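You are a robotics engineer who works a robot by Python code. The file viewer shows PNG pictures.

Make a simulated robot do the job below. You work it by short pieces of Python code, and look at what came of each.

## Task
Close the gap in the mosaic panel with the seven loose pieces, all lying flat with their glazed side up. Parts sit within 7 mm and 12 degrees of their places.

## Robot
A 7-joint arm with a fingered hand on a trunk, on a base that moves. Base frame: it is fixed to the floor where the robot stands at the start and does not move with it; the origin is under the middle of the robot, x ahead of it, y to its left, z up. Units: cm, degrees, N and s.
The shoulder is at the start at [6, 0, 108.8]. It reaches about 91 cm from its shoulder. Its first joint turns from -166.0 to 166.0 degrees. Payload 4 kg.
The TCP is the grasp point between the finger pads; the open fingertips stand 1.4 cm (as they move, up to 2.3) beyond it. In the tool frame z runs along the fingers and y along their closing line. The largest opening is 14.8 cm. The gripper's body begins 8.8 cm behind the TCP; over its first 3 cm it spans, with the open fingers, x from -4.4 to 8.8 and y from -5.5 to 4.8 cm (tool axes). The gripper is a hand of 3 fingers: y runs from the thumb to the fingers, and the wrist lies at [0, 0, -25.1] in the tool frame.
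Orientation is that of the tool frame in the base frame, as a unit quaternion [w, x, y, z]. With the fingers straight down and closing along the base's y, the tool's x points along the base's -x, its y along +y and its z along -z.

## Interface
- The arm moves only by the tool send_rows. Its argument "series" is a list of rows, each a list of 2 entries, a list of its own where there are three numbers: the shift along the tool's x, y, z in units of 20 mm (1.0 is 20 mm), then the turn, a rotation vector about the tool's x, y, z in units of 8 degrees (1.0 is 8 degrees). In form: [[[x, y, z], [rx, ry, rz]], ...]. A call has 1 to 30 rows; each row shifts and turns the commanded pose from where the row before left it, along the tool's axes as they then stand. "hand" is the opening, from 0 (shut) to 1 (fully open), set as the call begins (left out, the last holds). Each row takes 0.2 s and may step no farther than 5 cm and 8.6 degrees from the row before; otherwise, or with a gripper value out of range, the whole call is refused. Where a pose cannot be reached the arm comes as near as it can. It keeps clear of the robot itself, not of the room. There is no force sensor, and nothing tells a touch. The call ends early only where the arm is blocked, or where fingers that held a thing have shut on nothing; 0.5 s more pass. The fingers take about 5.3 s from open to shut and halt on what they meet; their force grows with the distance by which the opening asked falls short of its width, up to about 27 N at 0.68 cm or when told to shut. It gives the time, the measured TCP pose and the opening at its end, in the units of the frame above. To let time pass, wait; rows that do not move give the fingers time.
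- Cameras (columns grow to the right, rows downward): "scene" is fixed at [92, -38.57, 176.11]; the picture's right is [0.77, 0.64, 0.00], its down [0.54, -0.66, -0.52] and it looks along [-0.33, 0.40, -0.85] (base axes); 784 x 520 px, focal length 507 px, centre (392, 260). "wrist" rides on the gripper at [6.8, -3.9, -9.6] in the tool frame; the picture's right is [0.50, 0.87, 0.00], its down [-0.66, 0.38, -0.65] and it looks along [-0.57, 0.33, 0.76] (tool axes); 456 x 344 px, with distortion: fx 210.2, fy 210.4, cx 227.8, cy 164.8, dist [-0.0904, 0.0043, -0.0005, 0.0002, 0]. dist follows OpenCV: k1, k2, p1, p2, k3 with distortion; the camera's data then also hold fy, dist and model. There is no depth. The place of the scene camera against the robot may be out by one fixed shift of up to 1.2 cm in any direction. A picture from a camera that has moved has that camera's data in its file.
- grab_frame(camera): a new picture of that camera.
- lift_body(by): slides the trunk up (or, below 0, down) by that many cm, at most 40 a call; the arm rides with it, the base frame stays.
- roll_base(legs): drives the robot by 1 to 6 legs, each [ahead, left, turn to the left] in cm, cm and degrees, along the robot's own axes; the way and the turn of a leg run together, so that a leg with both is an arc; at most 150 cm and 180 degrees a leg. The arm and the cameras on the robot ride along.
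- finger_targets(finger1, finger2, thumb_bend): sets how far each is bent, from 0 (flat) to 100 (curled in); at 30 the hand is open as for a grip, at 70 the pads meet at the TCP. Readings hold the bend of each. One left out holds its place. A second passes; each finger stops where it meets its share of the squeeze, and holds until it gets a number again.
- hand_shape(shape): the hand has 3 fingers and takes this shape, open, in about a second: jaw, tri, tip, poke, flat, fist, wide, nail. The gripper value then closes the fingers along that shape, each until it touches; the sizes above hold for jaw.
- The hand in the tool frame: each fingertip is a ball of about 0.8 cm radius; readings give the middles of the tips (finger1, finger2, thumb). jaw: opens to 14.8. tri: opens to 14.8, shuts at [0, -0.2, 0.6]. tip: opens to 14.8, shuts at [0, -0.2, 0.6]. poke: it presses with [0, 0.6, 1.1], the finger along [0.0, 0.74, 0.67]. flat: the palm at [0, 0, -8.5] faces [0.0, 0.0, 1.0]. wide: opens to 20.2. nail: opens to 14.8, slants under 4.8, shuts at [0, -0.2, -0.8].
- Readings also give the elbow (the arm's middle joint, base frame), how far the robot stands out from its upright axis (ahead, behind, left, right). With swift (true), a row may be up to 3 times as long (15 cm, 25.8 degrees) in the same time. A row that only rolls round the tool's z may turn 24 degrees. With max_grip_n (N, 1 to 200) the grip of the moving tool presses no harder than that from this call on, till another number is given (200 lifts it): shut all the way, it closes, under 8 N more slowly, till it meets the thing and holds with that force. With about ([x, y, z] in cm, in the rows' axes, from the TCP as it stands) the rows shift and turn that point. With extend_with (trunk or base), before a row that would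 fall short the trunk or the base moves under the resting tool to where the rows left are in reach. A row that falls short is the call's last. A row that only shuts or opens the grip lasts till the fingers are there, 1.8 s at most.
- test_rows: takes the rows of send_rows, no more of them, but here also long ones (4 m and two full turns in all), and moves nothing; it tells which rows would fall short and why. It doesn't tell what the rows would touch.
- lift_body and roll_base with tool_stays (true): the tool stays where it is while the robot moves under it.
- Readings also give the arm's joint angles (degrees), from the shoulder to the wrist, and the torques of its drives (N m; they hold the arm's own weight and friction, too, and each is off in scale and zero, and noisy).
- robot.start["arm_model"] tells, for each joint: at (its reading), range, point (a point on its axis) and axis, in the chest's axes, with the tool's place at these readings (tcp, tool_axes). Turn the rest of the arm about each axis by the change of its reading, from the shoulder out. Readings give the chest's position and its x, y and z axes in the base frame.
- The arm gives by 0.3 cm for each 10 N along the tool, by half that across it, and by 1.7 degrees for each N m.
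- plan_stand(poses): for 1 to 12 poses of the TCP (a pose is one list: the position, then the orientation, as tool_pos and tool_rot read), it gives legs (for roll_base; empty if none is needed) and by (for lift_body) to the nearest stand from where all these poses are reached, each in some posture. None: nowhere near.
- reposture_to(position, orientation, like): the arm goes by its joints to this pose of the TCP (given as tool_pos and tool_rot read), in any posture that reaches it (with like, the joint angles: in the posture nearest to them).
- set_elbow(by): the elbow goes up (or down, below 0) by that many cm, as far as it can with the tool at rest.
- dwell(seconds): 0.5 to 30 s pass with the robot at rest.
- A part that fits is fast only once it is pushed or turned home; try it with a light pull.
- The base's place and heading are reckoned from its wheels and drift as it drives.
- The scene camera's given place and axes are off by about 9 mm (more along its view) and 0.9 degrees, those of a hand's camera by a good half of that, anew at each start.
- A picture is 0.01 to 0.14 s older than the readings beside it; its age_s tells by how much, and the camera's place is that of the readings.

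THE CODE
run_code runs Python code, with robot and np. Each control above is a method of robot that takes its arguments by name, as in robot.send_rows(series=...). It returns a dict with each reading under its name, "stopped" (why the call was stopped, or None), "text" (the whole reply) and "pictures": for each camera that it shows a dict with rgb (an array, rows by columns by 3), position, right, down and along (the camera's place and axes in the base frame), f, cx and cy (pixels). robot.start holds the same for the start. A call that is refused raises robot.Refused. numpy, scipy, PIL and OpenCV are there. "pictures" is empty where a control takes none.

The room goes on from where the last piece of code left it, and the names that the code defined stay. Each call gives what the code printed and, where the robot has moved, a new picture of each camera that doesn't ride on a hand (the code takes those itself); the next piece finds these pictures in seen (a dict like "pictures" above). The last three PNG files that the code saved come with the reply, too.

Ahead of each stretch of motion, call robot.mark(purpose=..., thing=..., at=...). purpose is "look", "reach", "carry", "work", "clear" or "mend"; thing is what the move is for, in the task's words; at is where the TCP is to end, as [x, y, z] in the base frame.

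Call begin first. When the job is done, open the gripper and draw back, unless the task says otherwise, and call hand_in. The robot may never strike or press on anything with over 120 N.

Request:
begin()

```text
The code runs in /workdir/runs/start0.
time_s: 0.0
tool_pos: [30.79, -16.27, 117.35]
tool_rot: [0.0, 0.0, 1.0, 0.001]
width: 14.79
shape: jaw
bend: [30.0, 30.0, 30.0]
fingertips: [[7.06, 4.1, 0.58], [-7.18, 4.1, 0.61], [-0.05, -8.21, 0.56]]
joint angles: [32.0, -11.0, -1.1, 107.6, -0.2, 83.5, -123.1]
joint torques: [-0.17, -3.45, 0.11, -6.1, -0.06, -0.03, 0.02]
elbow: [3.61, 1.57, 142.42]
trunk travel left (down, up): [-52.3, 6.7]
robot x, y, heading: [-0.01, -0.1, 0.2]
stands out: [39.1, 28.5, 32.4, 26.1]
chest position: [-0.05, 0.09, 108.79]
chest axes: [[1.0, 0.0, 0.0], [0.0, 1.0, 0.0], [0.0, 0.0, 1.0]]
at 0 s; pictures: scene
```

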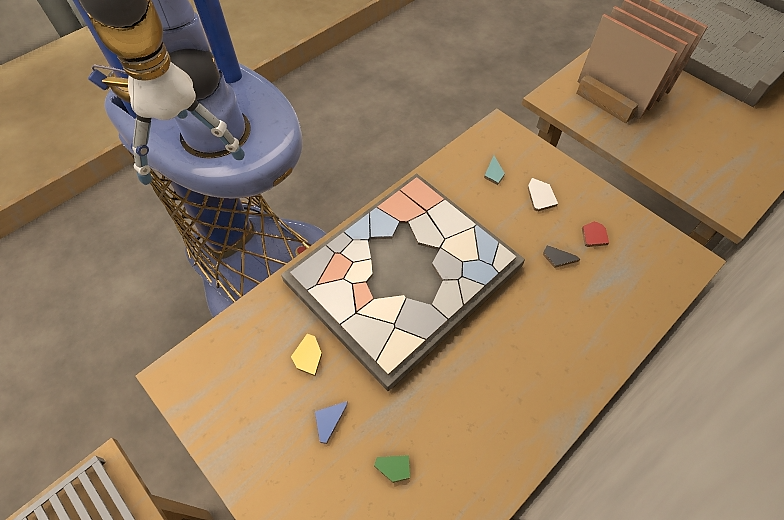

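```python
import cv2, json
from PIL import Image
s=robot.start
print({k:v for k,v in s.items() if k not in('pictures','text')})
p=s['pictures']['scene']
print({k:v for k,v in p.items() if k!='rgb'})
Image.fromarray(p['rgb']).resize((1568,1040),Image.LANCZOS).save('scene0.png')
r=robot.grab_frame(camera='wrist')
w=r['pictures']['wrist']
print({k:v for k,v in w.items() if k!='rgb'})
Image.fromarray(w['rgb']).resize((912,688),Image.LANCZOS).save('wrist0.png')
```

```text
{'stopped': None, 'time_s': 0.0, 'tool_pos': [30.79, -16.27, 117.35], 'tool_rot': [0.0, 0.0, 1.0, 0.001], 'width': 14.79, 'shape': 'jaw', 'bend': [30.0, 30.0, 30.0], 'fingertips': [[7.06, 4.1, 0.58], [-7.18, 4.1, 0.61], [-0.05, -8.21, 0.56]], 'joint angles': [32.0, -11.0, -1.1, 107.6, -0.2, 83.5, -123.1], 'joint torques': [-0.17, -3.45, 0.11, -6.1, -0.06, -0.03, 0.02], 'elbow': [3.61, 1.57, 142.42], 'trunk travel left (down, up)': [-52.3, 6.7], 'robot x, y, heading': [-0.01, -0.1, 0.2], 'stands out': [39.1, 28.5, 32.4, 26.1], 'chest position': [-0.05, 0.09, 108.79], 'chest axes': [[1.0, 0.0, 0.0], [0.0, 1.0, 0.0], [0.0, 0.0, 1.0]], 'arm_model': {'at': [32.05, -11.02, -1.1, 107.57, -0.21, 83.46, -123.1], 'range': [[-164.0, 164.0], [-84.0, 118.0], [-147.0, 147.0], [2.0, 147.0], [-164.0, 164.0], [-115.0, 115.0], [-172.0, 172.0]], 'point': [[6.0, 0.0, -16.17], [6.0, 0.0, 0.02], [4.37, 1.02, 9.93], [3.55, 1.45, 33.76], [12.5, -4.4, 36.2], [30.8, -16.33, 33.69], [30.8, -16.33, 26.69]], 'axis': [[0.0, 0.0, -1.0], [0.5306, 0.8476, 0.0], [-0.1621, 0.1014, 0.9816], [0.5464, 0.8375, 0.0037], [0.8323, -0.5425, -0.1141], [0.5461, 0.8377, 0.0], [-0.0001, 0.0001, -1.0]], 'slides': [False, False, False, False, False, False, False], 'tcp': [30.8, -16.33, 8.62], 'tool_axes': [[-1.0, -0.0001, 0.0001], [-0.0001, 1.0, 0.0001],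 [-0.0001, 0.0001, -1.0]]}}
{'position': array([ 92.  , -38.57, 176.11]), 'right': array([0.7712, 0.6366, 0.    ]), 'down': array([ 0.5432, -0.6581, -0.5214]), 'along': array([-0.3319,  0.4021, -0.8533]), 'f': 506.7, 'cx': 392.0, 'cy': 260.0, 'age_s': 0.099}
{'position': array([ 23.96, -20.24, 127.  ]), 'right': array([-5.001e-01,  8.660e-01, -8.000e-04]), 'down': array([0.6555, 0.3792, 0.6532]), 'along': array([ 0.5659,  0.3261, -0.7573]), 'f': 210.2, 'cx': 227.8, 'cy': 164.8, 'fy': 210.4, 'dist': array([-0.0904,  0.0043, -0.0005,  0.0002,  0.    ]), 'model': 'radial', 'age_s': 0.074}
at 0 s; pictures: scene0.png, wrist0.png
```

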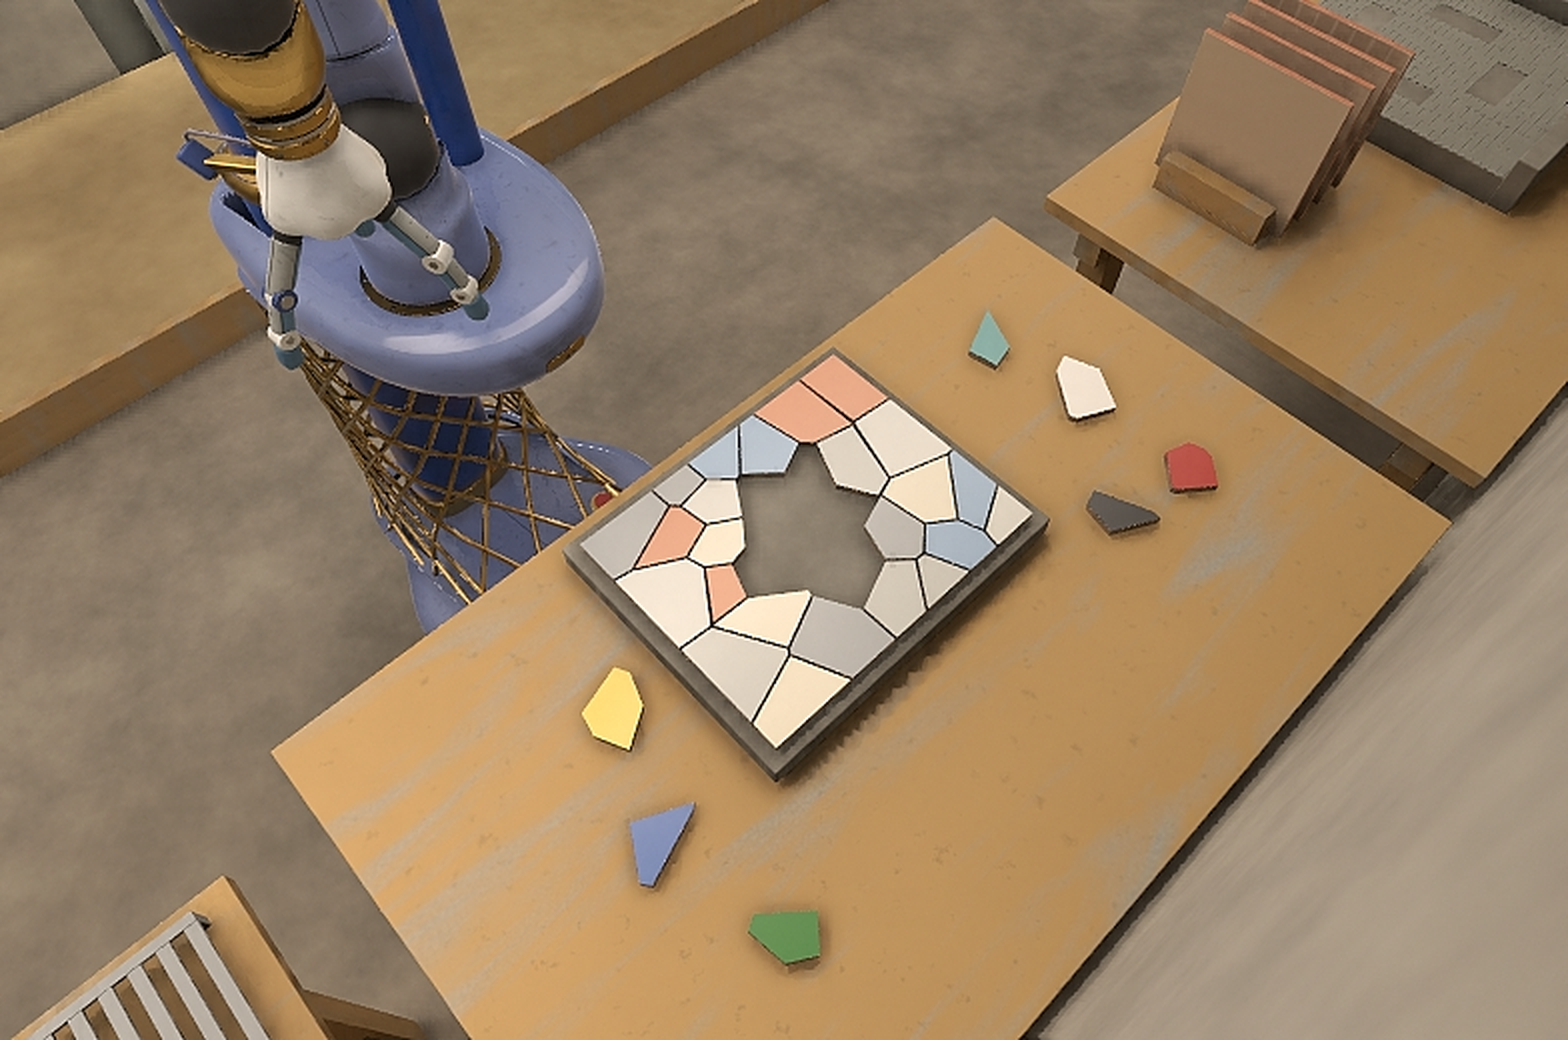

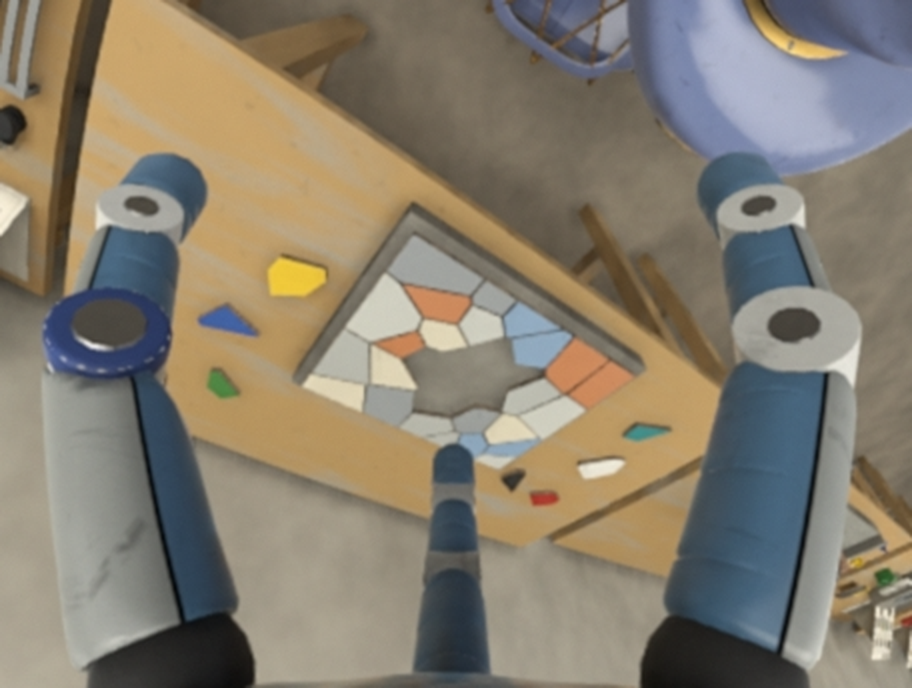

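```python
def avg(cam,n=6):
    fs=[robot.grab_frame(camera=cam)['pictures'][cam] for _ in range(n)]
    d=dict(fs[-1]); a=np.array([f['rgb'] for f in fs],float)
    d['rgb']=np.clip(a.mean(0),0,255).round().astype(np.uint8); d['std']=a.std(0).mean()
    return d
S0=avg('scene',8); W0=avg('wrist',8)
print(S0['std'],W0['std'])
def ray(c,uv):
    uv=np.atleast_2d(np.array(uv,float))
    if 'dist' in c:
        K=np.array([[c['f'],0,c['cx']],[0,c['fy'],c['cy']],[0,0,1]])
        n=cv2.undistortPointsIter(uv.reshape(-1,1,2),K,np.array(c['dist']),None,None,(3,100,1e-9)).reshape(-1,2)
    else: n=(uv-[c['cx'],c['cy']])/c['f']
    d=n[:,:1]*c['right']+n[:,1:]*c['down']+c['along']
    return d/np.linalg.norm(d,axis=1,keepdims=True)
def onz(c,uv,z):
    d=ray(c,uv); t=(z-c['position'][2])/d[:,2]
    return c['position']+d*t[:,None]
def proj(c,P):
    P=np.atleast_2d(P)-c['position']
    x=P@c['right'];y=P@c['down'];z=P@c['along']; x=x/z;y=y/z
    if 'dist' in c:
        k1,k2,p1,p2,k3=c['dist']; r2=x*x+y*y; k=1+k1*r2+k2*r2*r2+k3*r2**3
        x,y=x*k+2*p1*x*y+p2*(r2+2*x*x), y*k+p1*(r2+2*y*y)+2*p2*x*y
    return np.stack([x*c['f']+c['cx'],y*c.get('fy',c['f'])+c['cy']],1)
def tri(obs):
    A=np.zeros((3,3));b=np.zeros(3)
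    for c,uv in obs:
        d=ray(c,uv)[0];M=np.eye(3)-np.outer(d,d);A+=M;b+=M@c['position']
    P=np.linalg.solve(A,b)
    return P,[np.round(proj(c,P)[0]-uv,1) for c,uv in obs]
pairs={'yellow':((614,708),(296,277)),'blue':((658,840),(226,321)),'green':((788,934),(222,383)),'teal':((989,341),(644,431)),'white':((1084,388),(600,467)),'red':((1191,466),(544,498)),'black':((1120,511),(513,479)),'c1':((580,541),(415,235)),'c2':((777,746),(304,384)),'c3':((834,355),(633,376))}
for k,(a,b) in pairs.items():
    print(k,tri([(S0,np.array(a)/2-.25),(W0,np.array(b)/2-.25)]))
def crop(c,x0,y0,x1,y1,k,name):
    im=Image.fromarray(c['rgb'][y0:y1,x0:x1]).resize(((x1-x0)*k,(y1-y0)*k),Image.BICUBIC); im.save(name); return im
crop(S0,340,200,470,330,8,'gap.png')
crop(S0,280,320,430,500,6,'l.png')
crop(S0,470,140,620,280,7,'r.png')
```

```text
0.6930773832009052 4.260190283382316
yellow (array([ 57.45529752, -22.561144  ,  85.49377057]), [array([-2.3,  1.7]), array([1.9, 1.3])])
blue (array([ 68.98866342, -28.86477399,  85.47207848]), [array([-2.7,  2. ]), array([1.9, 1.2])])
green (array([ 82.71963174, -27.43677797,  85.04866306]), [array([-2.2,  1.9]), array([1.4, 0.8])])
teal (array([59.50465502, 38.6126081 , 84.56282591]), [array([-0.5,  2.2]), array([1.4, 0.9])])
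white (array([71.82370342, 39.57127013, 84.71527911]), [array([-0.6,  2. ]), array([1. , 0.8])])
red (array([86.41151417, 37.40145827, 84.9239882 ]), [array([-0.7,  2. ]), array([0.9, 0.7])])
black (array([83.35120757, 27.37294399, 84.83198477]), [array([-1. ,  2.4]), array([1.1, 0.9])])
c1 (array([ 43.81443893, -12.98335684,  88.75261704]), [array([-2.6,  2.5]), array([2.8, 2.2])])
c2 (array([ 72.31577134, -16.37786704,  88.23098919]), [array([-2.1,  2.2]), array([1.6, 1.1])])
c3 (array([48.32548145, 22.86414511, 87.82986718]), [array([-0.7,  2.6]), array([1.9, 1.2])])
at 0 s; pictures: gap.png, l.png, r.png
```

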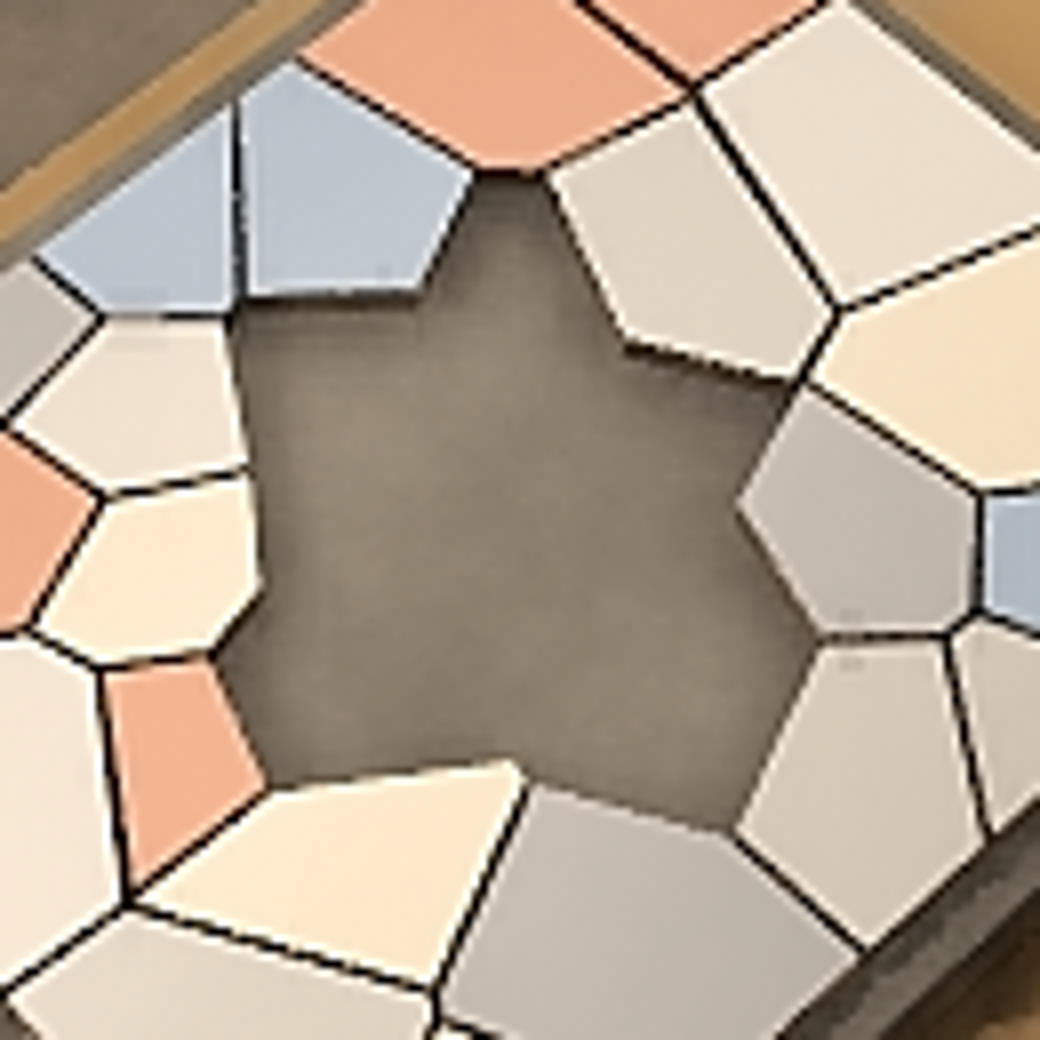

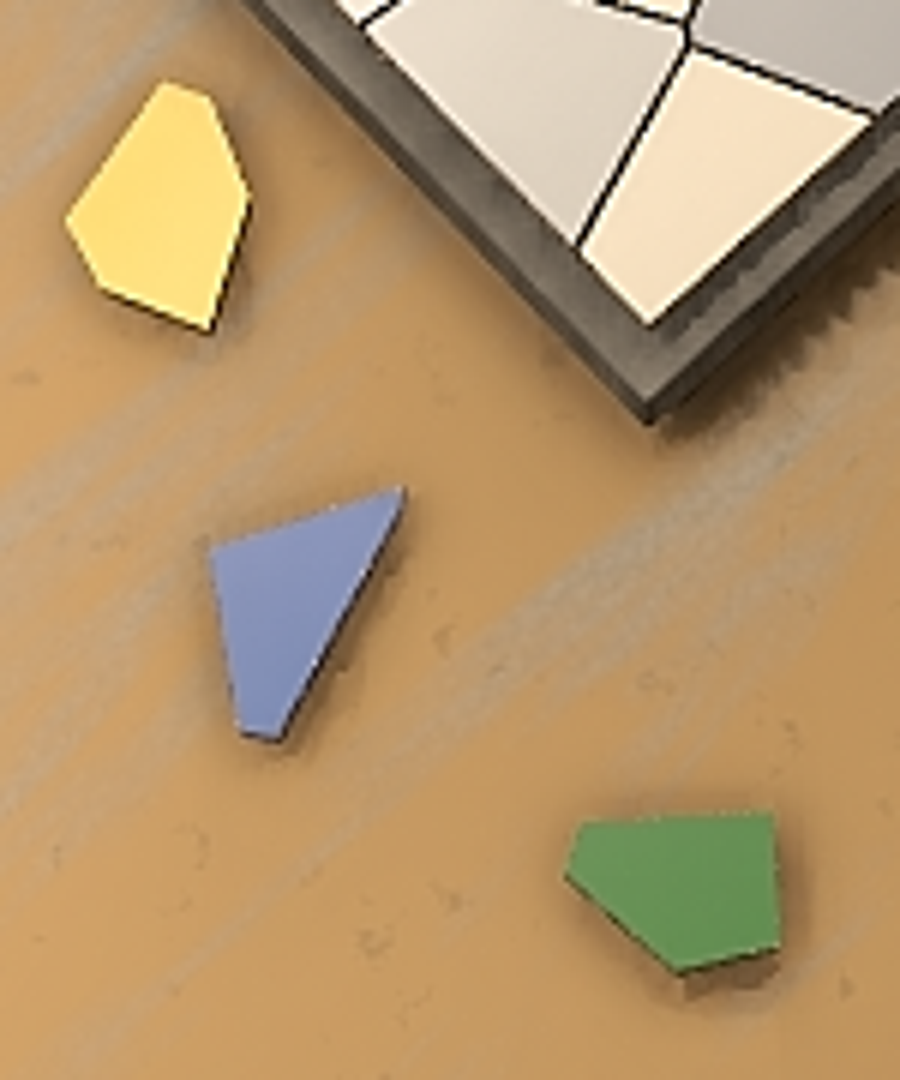

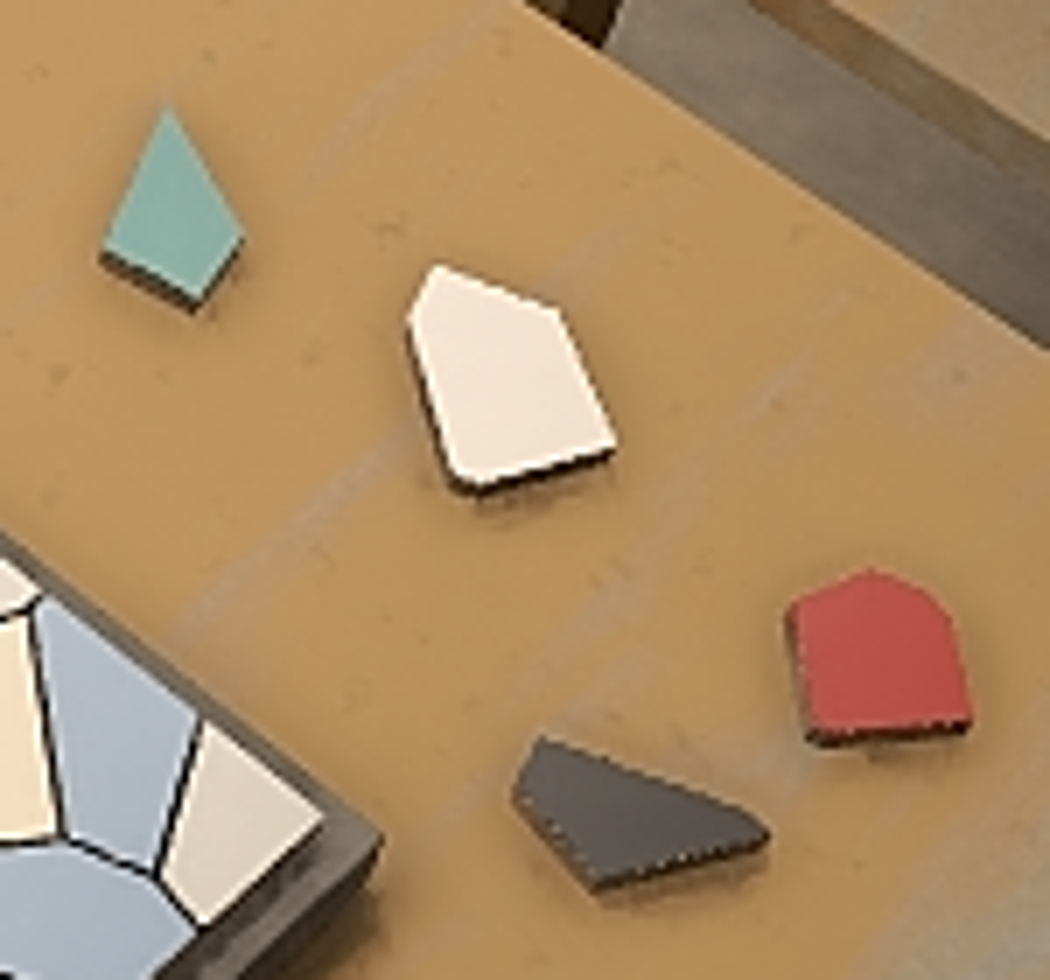

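```python
def top(c,cx,cy,z,half,k):
    # picture: up = +x, left = +y
    n=int(2*half*k); j,i=np.meshgrid(np.arange(n),np.arange(n))
    X=cx+half-(i+.5)/k; Y=cy+half-(j+.5)/k
    P=np.stack([X.ravel(),Y.ravel(),np.full(n*n,z)],1)
    uv=proj(c,P)
    Q=P-c['position']; zz=Q@c['along']; rr=np.hypot(Q@c['right'],Q@c['down'])/np.maximum(zz,1e-6)
    uv[(zz<=0)|(rr>1.9)]=-100
    uv=uv.reshape(n,n,2).astype(np.float32)
    return cv2.remap(c['rgb'],uv[...,0],uv[...,1],cv2.INTER_CUBIC)
names=['yellow','blue','green','teal','white','red','black']
cen={k:onz(S0,np.array(pairs[k][0])/2-.25,85)[0] for k in names}
tiles=[top(S0,cen[k][0],cen[k][1],85,5,40) for k in names]+[np.zeros((400,400,3),np.uint8)]
Image.fromarray(np.vstack([np.hstack(tiles[:4]),np.hstack(tiles[4:])])).save('p.png')
gc=onz(S0,[403,262],88)[0];print(gc,cen)
Image.fromarray(top(S0,gc[0],gc[1],88,12.5,40)).save('g.png')
Image.fromarray(top(S0,70,5,85,55,10)).save('t.png')
```

```text
[59.75659815  4.00613471 88.        ] {'yellow': array([ 57.3556419 , -21.95203881,  85.        ]), 'blue': array([ 68.99974498, -28.26079219,  85.        ]), 'green': array([ 82.80451748, -26.96617442,  85.        ]), 'teal': array([59.37407844, 38.91252566, 85.        ]), 'white': array([71.69192908, 39.90943811, 85.        ]), 'red': array([86.2850143 , 37.92159445, 85.        ]), 'black': array([83.22893029, 27.90631774, 85.        ])}
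at 0 s; pictures: p.png, g.png, t.png
```

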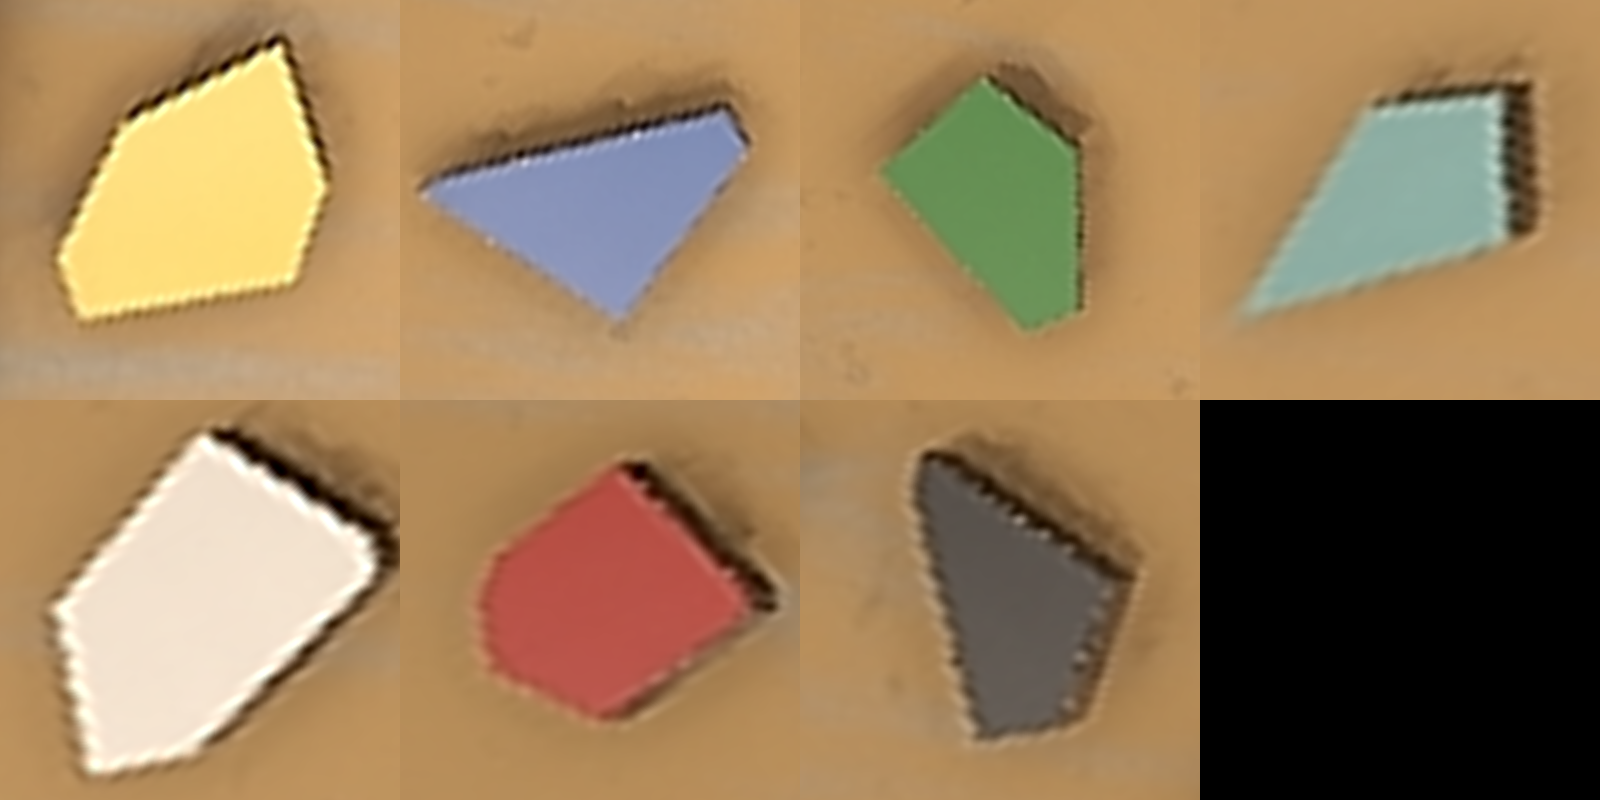

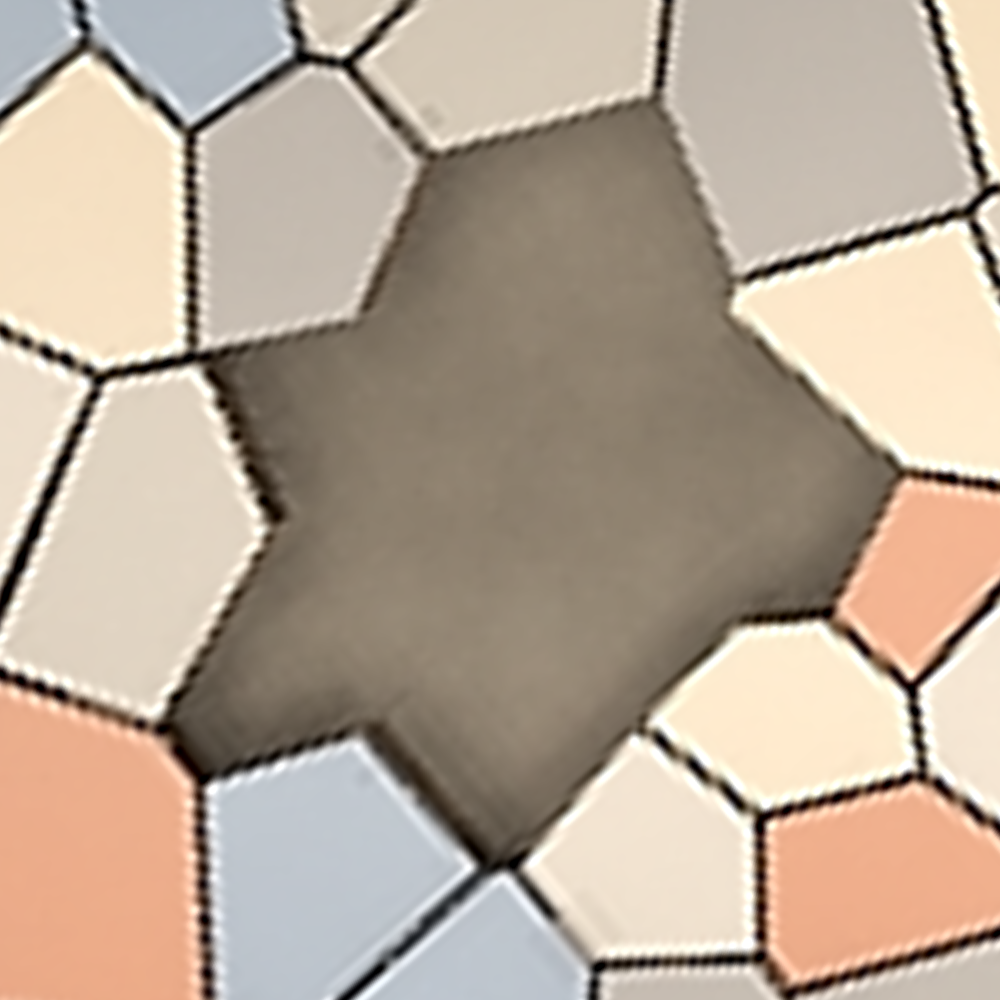

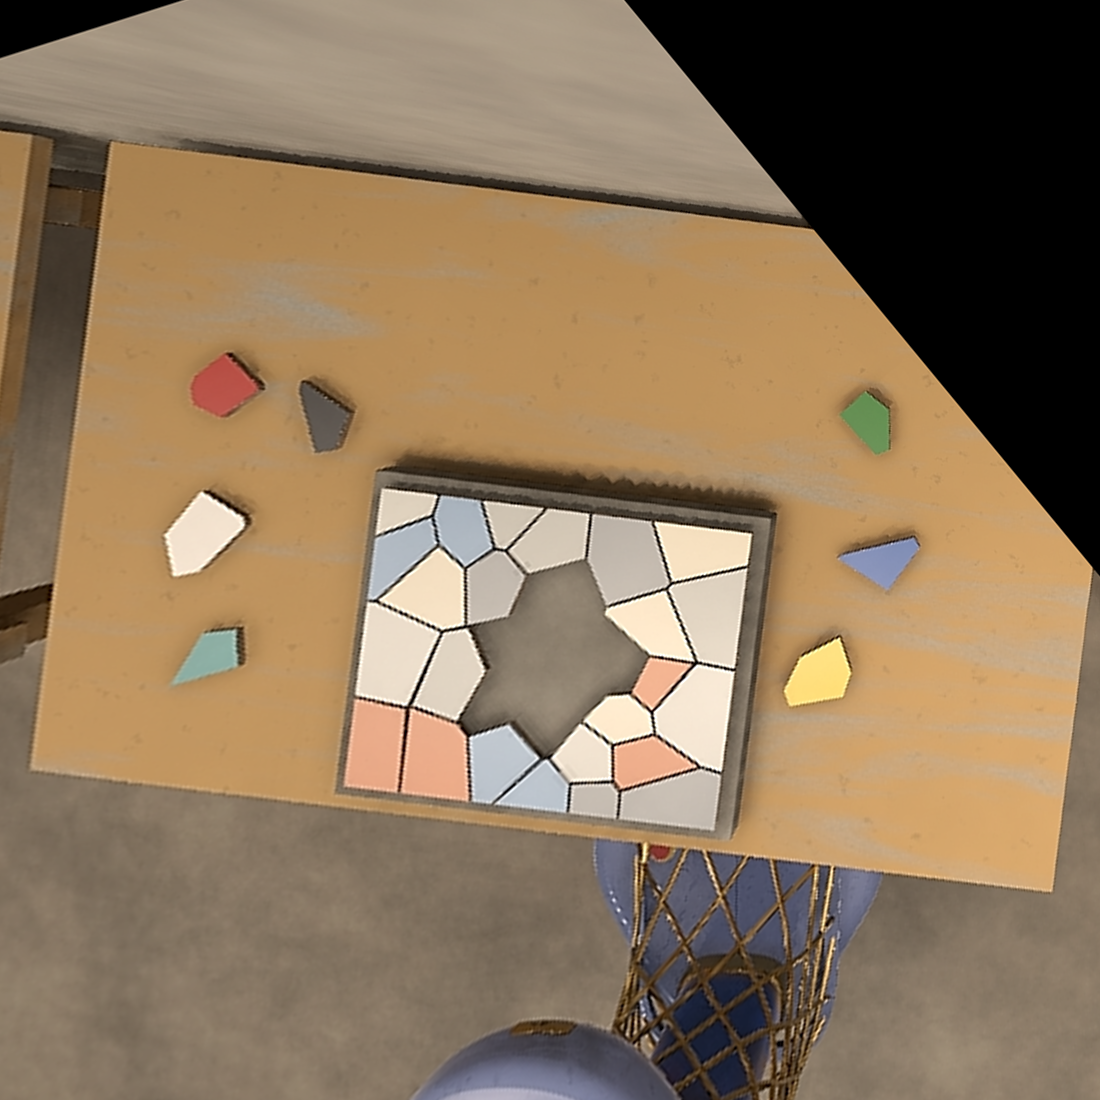

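```python
px={'yellow':[(280,43),(328,187),(297,283),(80,322),(58,262),(124,124)],
'blue':[(420,190),(725,108),(747,150),(620,322)],
'green':[(985,77),(1078,152),(1080,310),(1027,333),(878,172)],
'teal':[(1372,106),(1502,94),(1507,238),(1238,320)],
'white':[(205,432),(372,545),(374,575),(195,750),(88,773),(54,608)],
'red':[(620,466),(750,605),(603,717),(492,670),(478,605),(497,555)],
'black':[(925,455),(1112,582),(1070,722),(975,740),(915,490)]}
def area(P): return .5*np.sum(P[:,0]*np.roll(P[:,1],-1)-P[:,1]*np.roll(P[:,0],-1))
def centroid(P):
    Q=np.roll(P,-1,0);c=P[:,0]*Q[:,1]-P[:,1]*Q[:,0];return ((P+Q)*c[:,None]).sum(0)/(3*c.sum())
def ccw(P): return P if area(P)>0 else P[::-1].copy()
poly={}
for i,k in enumerate(names):
    a=np.array(px[k],float)-[400*(i%4),400*(i//4)]
    poly[k]=ccw(np.stack([cen[k][0]+5-a[:,1]/40,cen[k][1]+5-a[:,0]/40],1))
a=np.array([(432,157),(660,100),(738,280),(730,310),(900,475),(835,615),(740,622),(645,725),(520,860),(485,865),(362,735),(205,780),(165,725),(270,522),(200,358),(362,318)],float)
gap=ccw(np.stack([gc[0]+12.5-a[:,1]/40,gc[1]+12.5-a[:,0]/40],1))
def desc(P):
    e=np.roll(P,-1,0)-P;L=np.linalg.norm(e,axis=1);an=np.degrees(np.arctan2(e[:,1],e[:,0]))
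    ia=180-((an-np.roll(an,1)+180)%360-180)
    return ' '.join(f'<{i}:{x:.0f}> {l:.1f}' for i,(x,l) in enumerate(zip(ia,L)))
for k in names: print(k,round(area(poly[k]),1),desc(poly[k]))
print(area(gap),sum(area(poly[k]) for k in names),desc(gap))
def R2(a): a=np.radians(a);return np.array([[np.cos(a),-np.sin(a)],[np.sin(a),np.cos(a)]])
# candidate placements: fit against the gap's rim
from scipy import ndimage as ndi
K=10;N=250;org=gc[:2]-12.5
def rast(P):
    m=np.zeros((N,N),np.uint8);cv2.fillPoly(m,[np.round(((P-org)*K)[:,::-1]*16).astype(np.int32)],1,shift=4);return m
G=rast(gap); sd=(ndi.distance_transform_edt(G)-ndi.distance_transform_edt(1-G))/K
from scipy.signal import fftconvolve
score=np.where(sd>0,np.exp(-((sd-.25)/.3)**2),-3*np.abs(sd)*3)
cands={}
for k in names:
    P=poly[k]-centroid(poly[k]); out=[]
    pts=np.vstack([np.linspace(P[i],P[(i+1)%len(P)],max(1,int(np.linalg.norm(P[i]-P[(i+1)%len(P)])*10)),endpoint=False) for i in range(len(P))])
    for an in range(0,360,2):
        q=np.round(pts@R2(an).T*K).astype(int)+60;ker=np.zeros((121,121));np.add.at(ker,(q[:,0],q[:,1]),.1)
        sc=fftconvolve(np.pad(score,60,constant_values=-20),ker[::-1,::-1],'valid')
        mx=(sc==ndi.maximum_filter(sc,15))&(sc>3)
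        for i,j in zip(*np.nonzero(mx)): out.append((sc[i,j],an,org[0]+i/K,org[1]+j/K))
    out.sort(reverse=True);keep=[]
    for o in out:
        if all(abs((o[1]-q[1]+180)%360-180)>10 or np.hypot(o[2]-q[2],o[3]-q[3])>1 for q in keep): keep.append(o)
    cands[k]=keep;print(k,len(keep),np.round(keep[:5],1).tolist())
```

```text
yellow 30.0 <0:143> 3.8 <1:134> 1.6 <2:100> 5.5 <3:118> 2.5 <4:144> 3.8 <5:81> 4.4
blue 20.6 <0:93> 5.3 <1:116> 1.2 <2:103> 7.9 <3:48> 6.0
green 18.9 <0:89> 5.5 <1:109> 1.4 <2:113> 4.0 <3:130> 3.0 <4:100> 3.6
teal 20.4 <0:41> 7.0 <1:105> 3.6 <2:87> 3.3 <3:127> 6.3
white 39.0 <0:128> 4.2 <1:90> 2.7 <2:148> 6.3 <3:131> 0.8 <4:128> 5.0 <5:97> 5.8
red 24.8 <0:147> 1.3 <1:147> 1.7 <2:125> 3.0 <3:120> 4.6 <4:84> 4.8 <5:97> 3.8
black 20.0 <0:151> 6.4 <1:93> 2.4 <2:117> 3.7 <3:107> 5.7 <4:72> 0.9
200.19437499999998 173.67468749999966 <0:233> 4.2 <1:81> 4.5 <2:230> 5.7 <3:117> 1.7 <4:110> 4.1 <5:243> 4.5 <6:125> 0.9 <7:141> 4.6 <8:180> 3.5 <9:223> 2.4 <10:119> 3.9 <11:109> 5.9 <12:241> 0.8 <13:142> 4.9 <14:99> 5.9 <15:128> 4.4
yellow 163 [[9.4, 2.0, 56.3, 8.4], [8.7, 182.0, 66.3, 3.1], [8.6, 304.0, 54.5, 4.4], [8.5, 98.0, 66.2, 1.4], [8.4, 84.0, 61.0, 7.6]]
blue 135 [[10.9, 142.0, 67.2, 1.5], [9.9, 350.0, 53.7, 4.0], [9.4, 212.0, 54.4, 2.6], [7.7, 234.0, 61.7, 8.4], [7.6, 300.0, 61.6, -2.3]]
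green 158 [[9.7, 290.0, 55.8, 9.4], [8.9, 94.0, 53.7, 3.5], [8.2, 244.0, 67.4, 2.0], [8.0, 336.0, 61.3, 8.6], [7.5, 152.0, 56.3, 9.0]]
teal 153 [[9.0, 96.0, 66.6, 0.8], [8.4, 170.0, 54.3, 2.9], [8.1, 6.0, 66.1, 4.6], [7.7, 256.0, 60.7, -2.8], [7.6, 30.0, 56.1, 1.2]]
white 161 [[15.3, 326.0, 66.2, 2.6], [9.6, 174.0, 55.2, 3.4], [9.0, 266.0, 55.2, 4.8], [8.3, 148.0, 61.8, 6.7], [8.3, 4.0, 55.7, 2.6]]
red 167 [[9.3, 94.0, 60.0, -2.7], [9.0, 338.0, 66.7, 1.7], [8.7, 184.0, 54.2, 3.9], [8.7, 158.0, 61.8, 7.9], [8.5, 274.0, 54.3, 4.2]]
black 161 [[11.8, 350.0, 60.1, -3.2], [9.3, 46.0, 67.1, 1.6], [8.5, 318.0, 56.2, 9.4], [8.2, 186.0, 66.4, 0.6], [8.1, 124.0, 54.6, 2.4]]
at 0 s; pictures: none, as the robot has not moved
```

```python
loc={k:poly[k]-centroid(poly[k]) for k in names}
def samp(P,n=10): return np.vstack([np.linspace(P[i],P[(i+1)%len(P)],max(1,int(np.linalg.norm(P[i]-P[(i+1)%len(P)])*n)),endpoint=False) for i in range(len(P))])
def place(k,a,x,y): return loc[k]@R2(a).T+[x,y]
kers={}
for k in names:
    pts=samp(loc[k])
    for an in range(0,360,3):
        q=np.round(pts@R2(an).T*K).astype(int)+60;ker=np.zeros((121,121),np.float32);np.add.at(ker,(q[:,0],q[:,1]),.1);kers[k,an]=ker
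def best(placed,rest):
    F=G.copy()
    for k,v in placed.items(): F[rast(place(k,*v))>0]=0
    sd=(ndi.distance_transform_edt(F)-ndi.distance_transform_edt(1-F))/K
    sc0=np.where(sd>0,np.exp(-((sd-.25)/.3)**2),-9*np.abs(sd)+.7).astype(np.float32);out=[]
    for k in rest:
        o=[]
        for an in range(0,360,3):
            sc=cv2.filter2D(sc0,-1,kers[k,an],borderType=cv2.BORDER_REPLICATE);i,j=np.unravel_index(sc.argmax(),sc.shape)
            o.append((float(sc[i,j]),k,(an,org[0]+i/K,org[1]+j/K)))
        o.sort(reverse=True);kp=[]
        for q in o:
            if all(abs((q[2][0]-z[2][0]+180)%360-180)>10 for z in kp): kp.append(q)
        out+=kp[:2]
    return sorted(out,reverse=True)
beam=[(0,{'white':(326,66.2,2.6)})]
for d in range(6):
    nb=[]
    for sc,pl in beam:
        for s_,k,v in best(pl,[k for k in names if k not in pl])[:3]: nb.append((sc+s_,{**pl,k:v}))
    nb.sort(key=lambda z:-z[0]);beam=nb[:3];print([(round(b[0],1),list(b[1])) for b in beam])
sol=beam[0][1];print(sol)
cols={'yellow':(255,220,60),'blue':(70,100,230),'green':(40,170,60),'teal':(60,200,190),'white':(255,255,255),'red':(220,40,40),'black':(30,30,30)}
def g2p(P): return np.stack([(gc[1]+12.5-P[:,1])*40,(gc[0]+12.5-P[:,0])*40],1)
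im=top(S0,gc[0],gc[1],88,12.5,40).copy()
for k,v in sol.items(): cv2.fillPoly(im,[g2p(place(k,*v)).round().astype(np.int32)],cols[k])
Image.fromarray(im).save('sol.png')
```

```text
[(11.8, ['white', 'black']), (10.8, ['white', 'yellow']), (9.9, ['white', 'blue'])]
[(23.9, ['white', 'yellow', 'green']), (22.6, ['white', 'black', 'yellow']), (22.6, ['white', 'yellow', 'black'])]
[(36.0, ['white', 'yellow', 'green', 'red']), (35.7, ['white', 'yellow', 'green', 'black']), (35.7, ['white', 'black', 'yellow', 'green'])]
[(48.0, ['white', 'yellow', 'green', 'red', 'blue']), (47.7, ['white', 'yellow', 'green', 'red', 'black']), (47.7, ['white', 'yellow', 'green', 'black', 'red'])]
[(61.9, ['white', 'yellow', 'green', 'red', 'blue', 'teal']), (60.8, ['white', 'yellow', 'green', 'red', 'black', 'teal']), (60.8, ['white', 'yellow', 'green', 'black', 'red', 'teal'])]
[(76.9, ['white', 'yellow', 'green', 'red', 'blue', 'teal', 'black']), (75.7, ['white', 'yellow', 'green', 'red', 'black', 'teal', 'blue']), (75.7, ['white', 'yellow', 'green', 'black', 'red', 'teal', 'blue'])]
{'white': (326, 66.2, 2.6), 'yellow': (84, np.float64(60.95659814908247), np.float64(7.606134707441292)), 'green': (291, np.float64(55.756598149082464), np.float64(9.40613470744129)), 'red': (276, np.float64(54.256598149082464), np.float64(4.3061347074412915)), 'blue': (222, np.float64(61.05659814908246), np.float64(2.70613470744129)), 'teal': (222, np.float64(57.95659814908247), np.float64(0.4061347074412911)), 'black': (354, np.float64(60.15659814908246), np.float64(-2.9938652925587093))}
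at 0 s; pictures: sol.png
```

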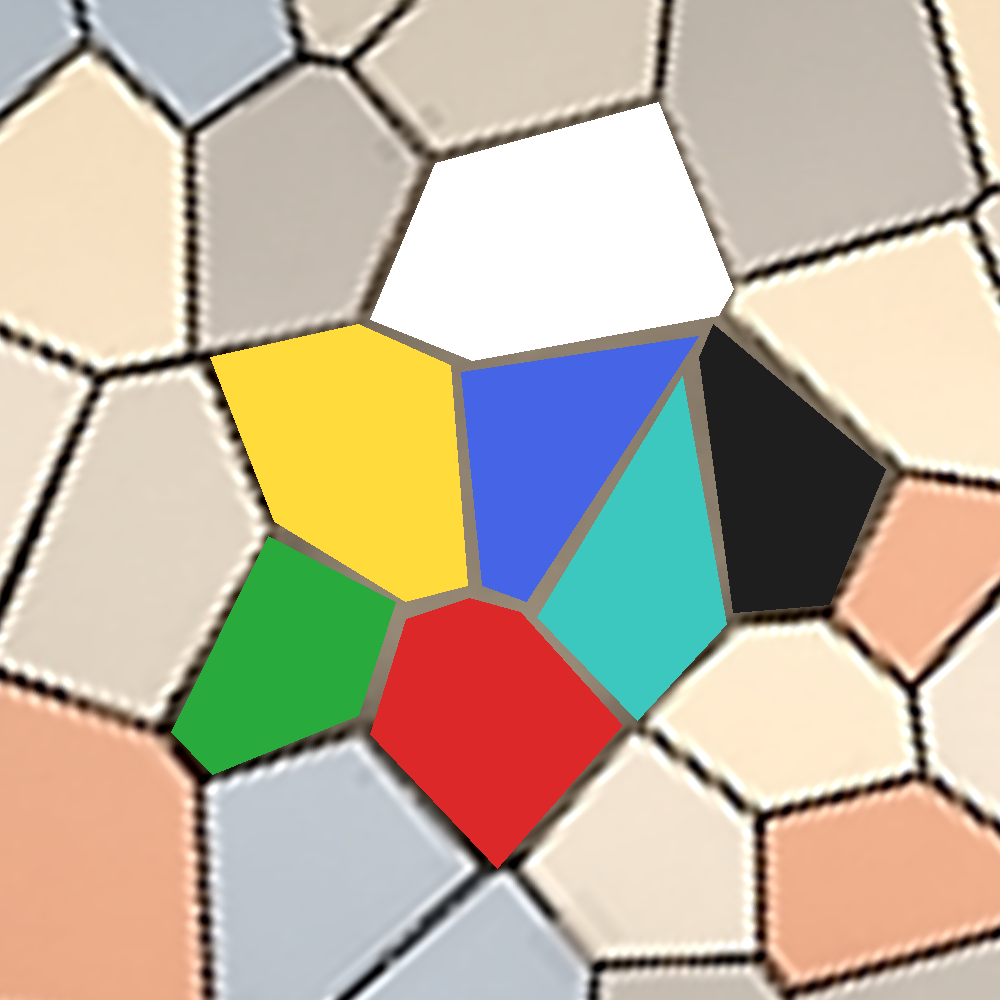

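```python
Image.fromarray(top(S0,60,3,88,22,30)).save('panel.png')
Image.fromarray(W0['rgb']).resize((1368,1032),Image.BICUBIC).save('w.png')
from scipy.spatial.transform import Rotation as Rot
def Rt(yaw): return Rot.from_euler('z',yaw,degrees=True).as_matrix()@np.diag([-1.,1,-1])
def quat(R): q=Rot.from_matrix(R).as_quat();return [q[3],q[0],q[1],q[2]]
def Rq(q): return Rot.from_quat([q[1],q[2],q[3],q[0]]).as_matrix()
for grp in (['white','red','black','teal'],['green','yellow','blue'],names):
    poses=[[*cen[k][:2],85.5,*quat(Rt(0))] for k in grp]+[[66,2.6,89,*quat(Rt(0))],[54,4,89,*quat(Rt(0))]]
    r=robot.plan_stand(poses=[[float(x) for x in p] for p in poses]);print(grp,r['text'])
print(tri([(S0,np.array([566,350])/2),(W0,np.array([668,135])/2)]))
```

```text
['white', 'red', 'black', 'teal'] legs: [[37.5, 15.0, 0.0]]
by: -20.0
['green', 'yellow', 'blue'] legs: [[37.5, 0.0, 0.0]]
by: -20.0
['yellow', 'blue', 'green', 'teal', 'white', 'red', 'black'] legs: [[45.0, 15.0, 0.0]]
by: -20.0
(array([23.25035256,  4.20770521, 85.94049876]), [array([-2.7,  4.9]), array([5.7, 3.7])])
at 0 s; pictures: scene, panel.png, w.png
```

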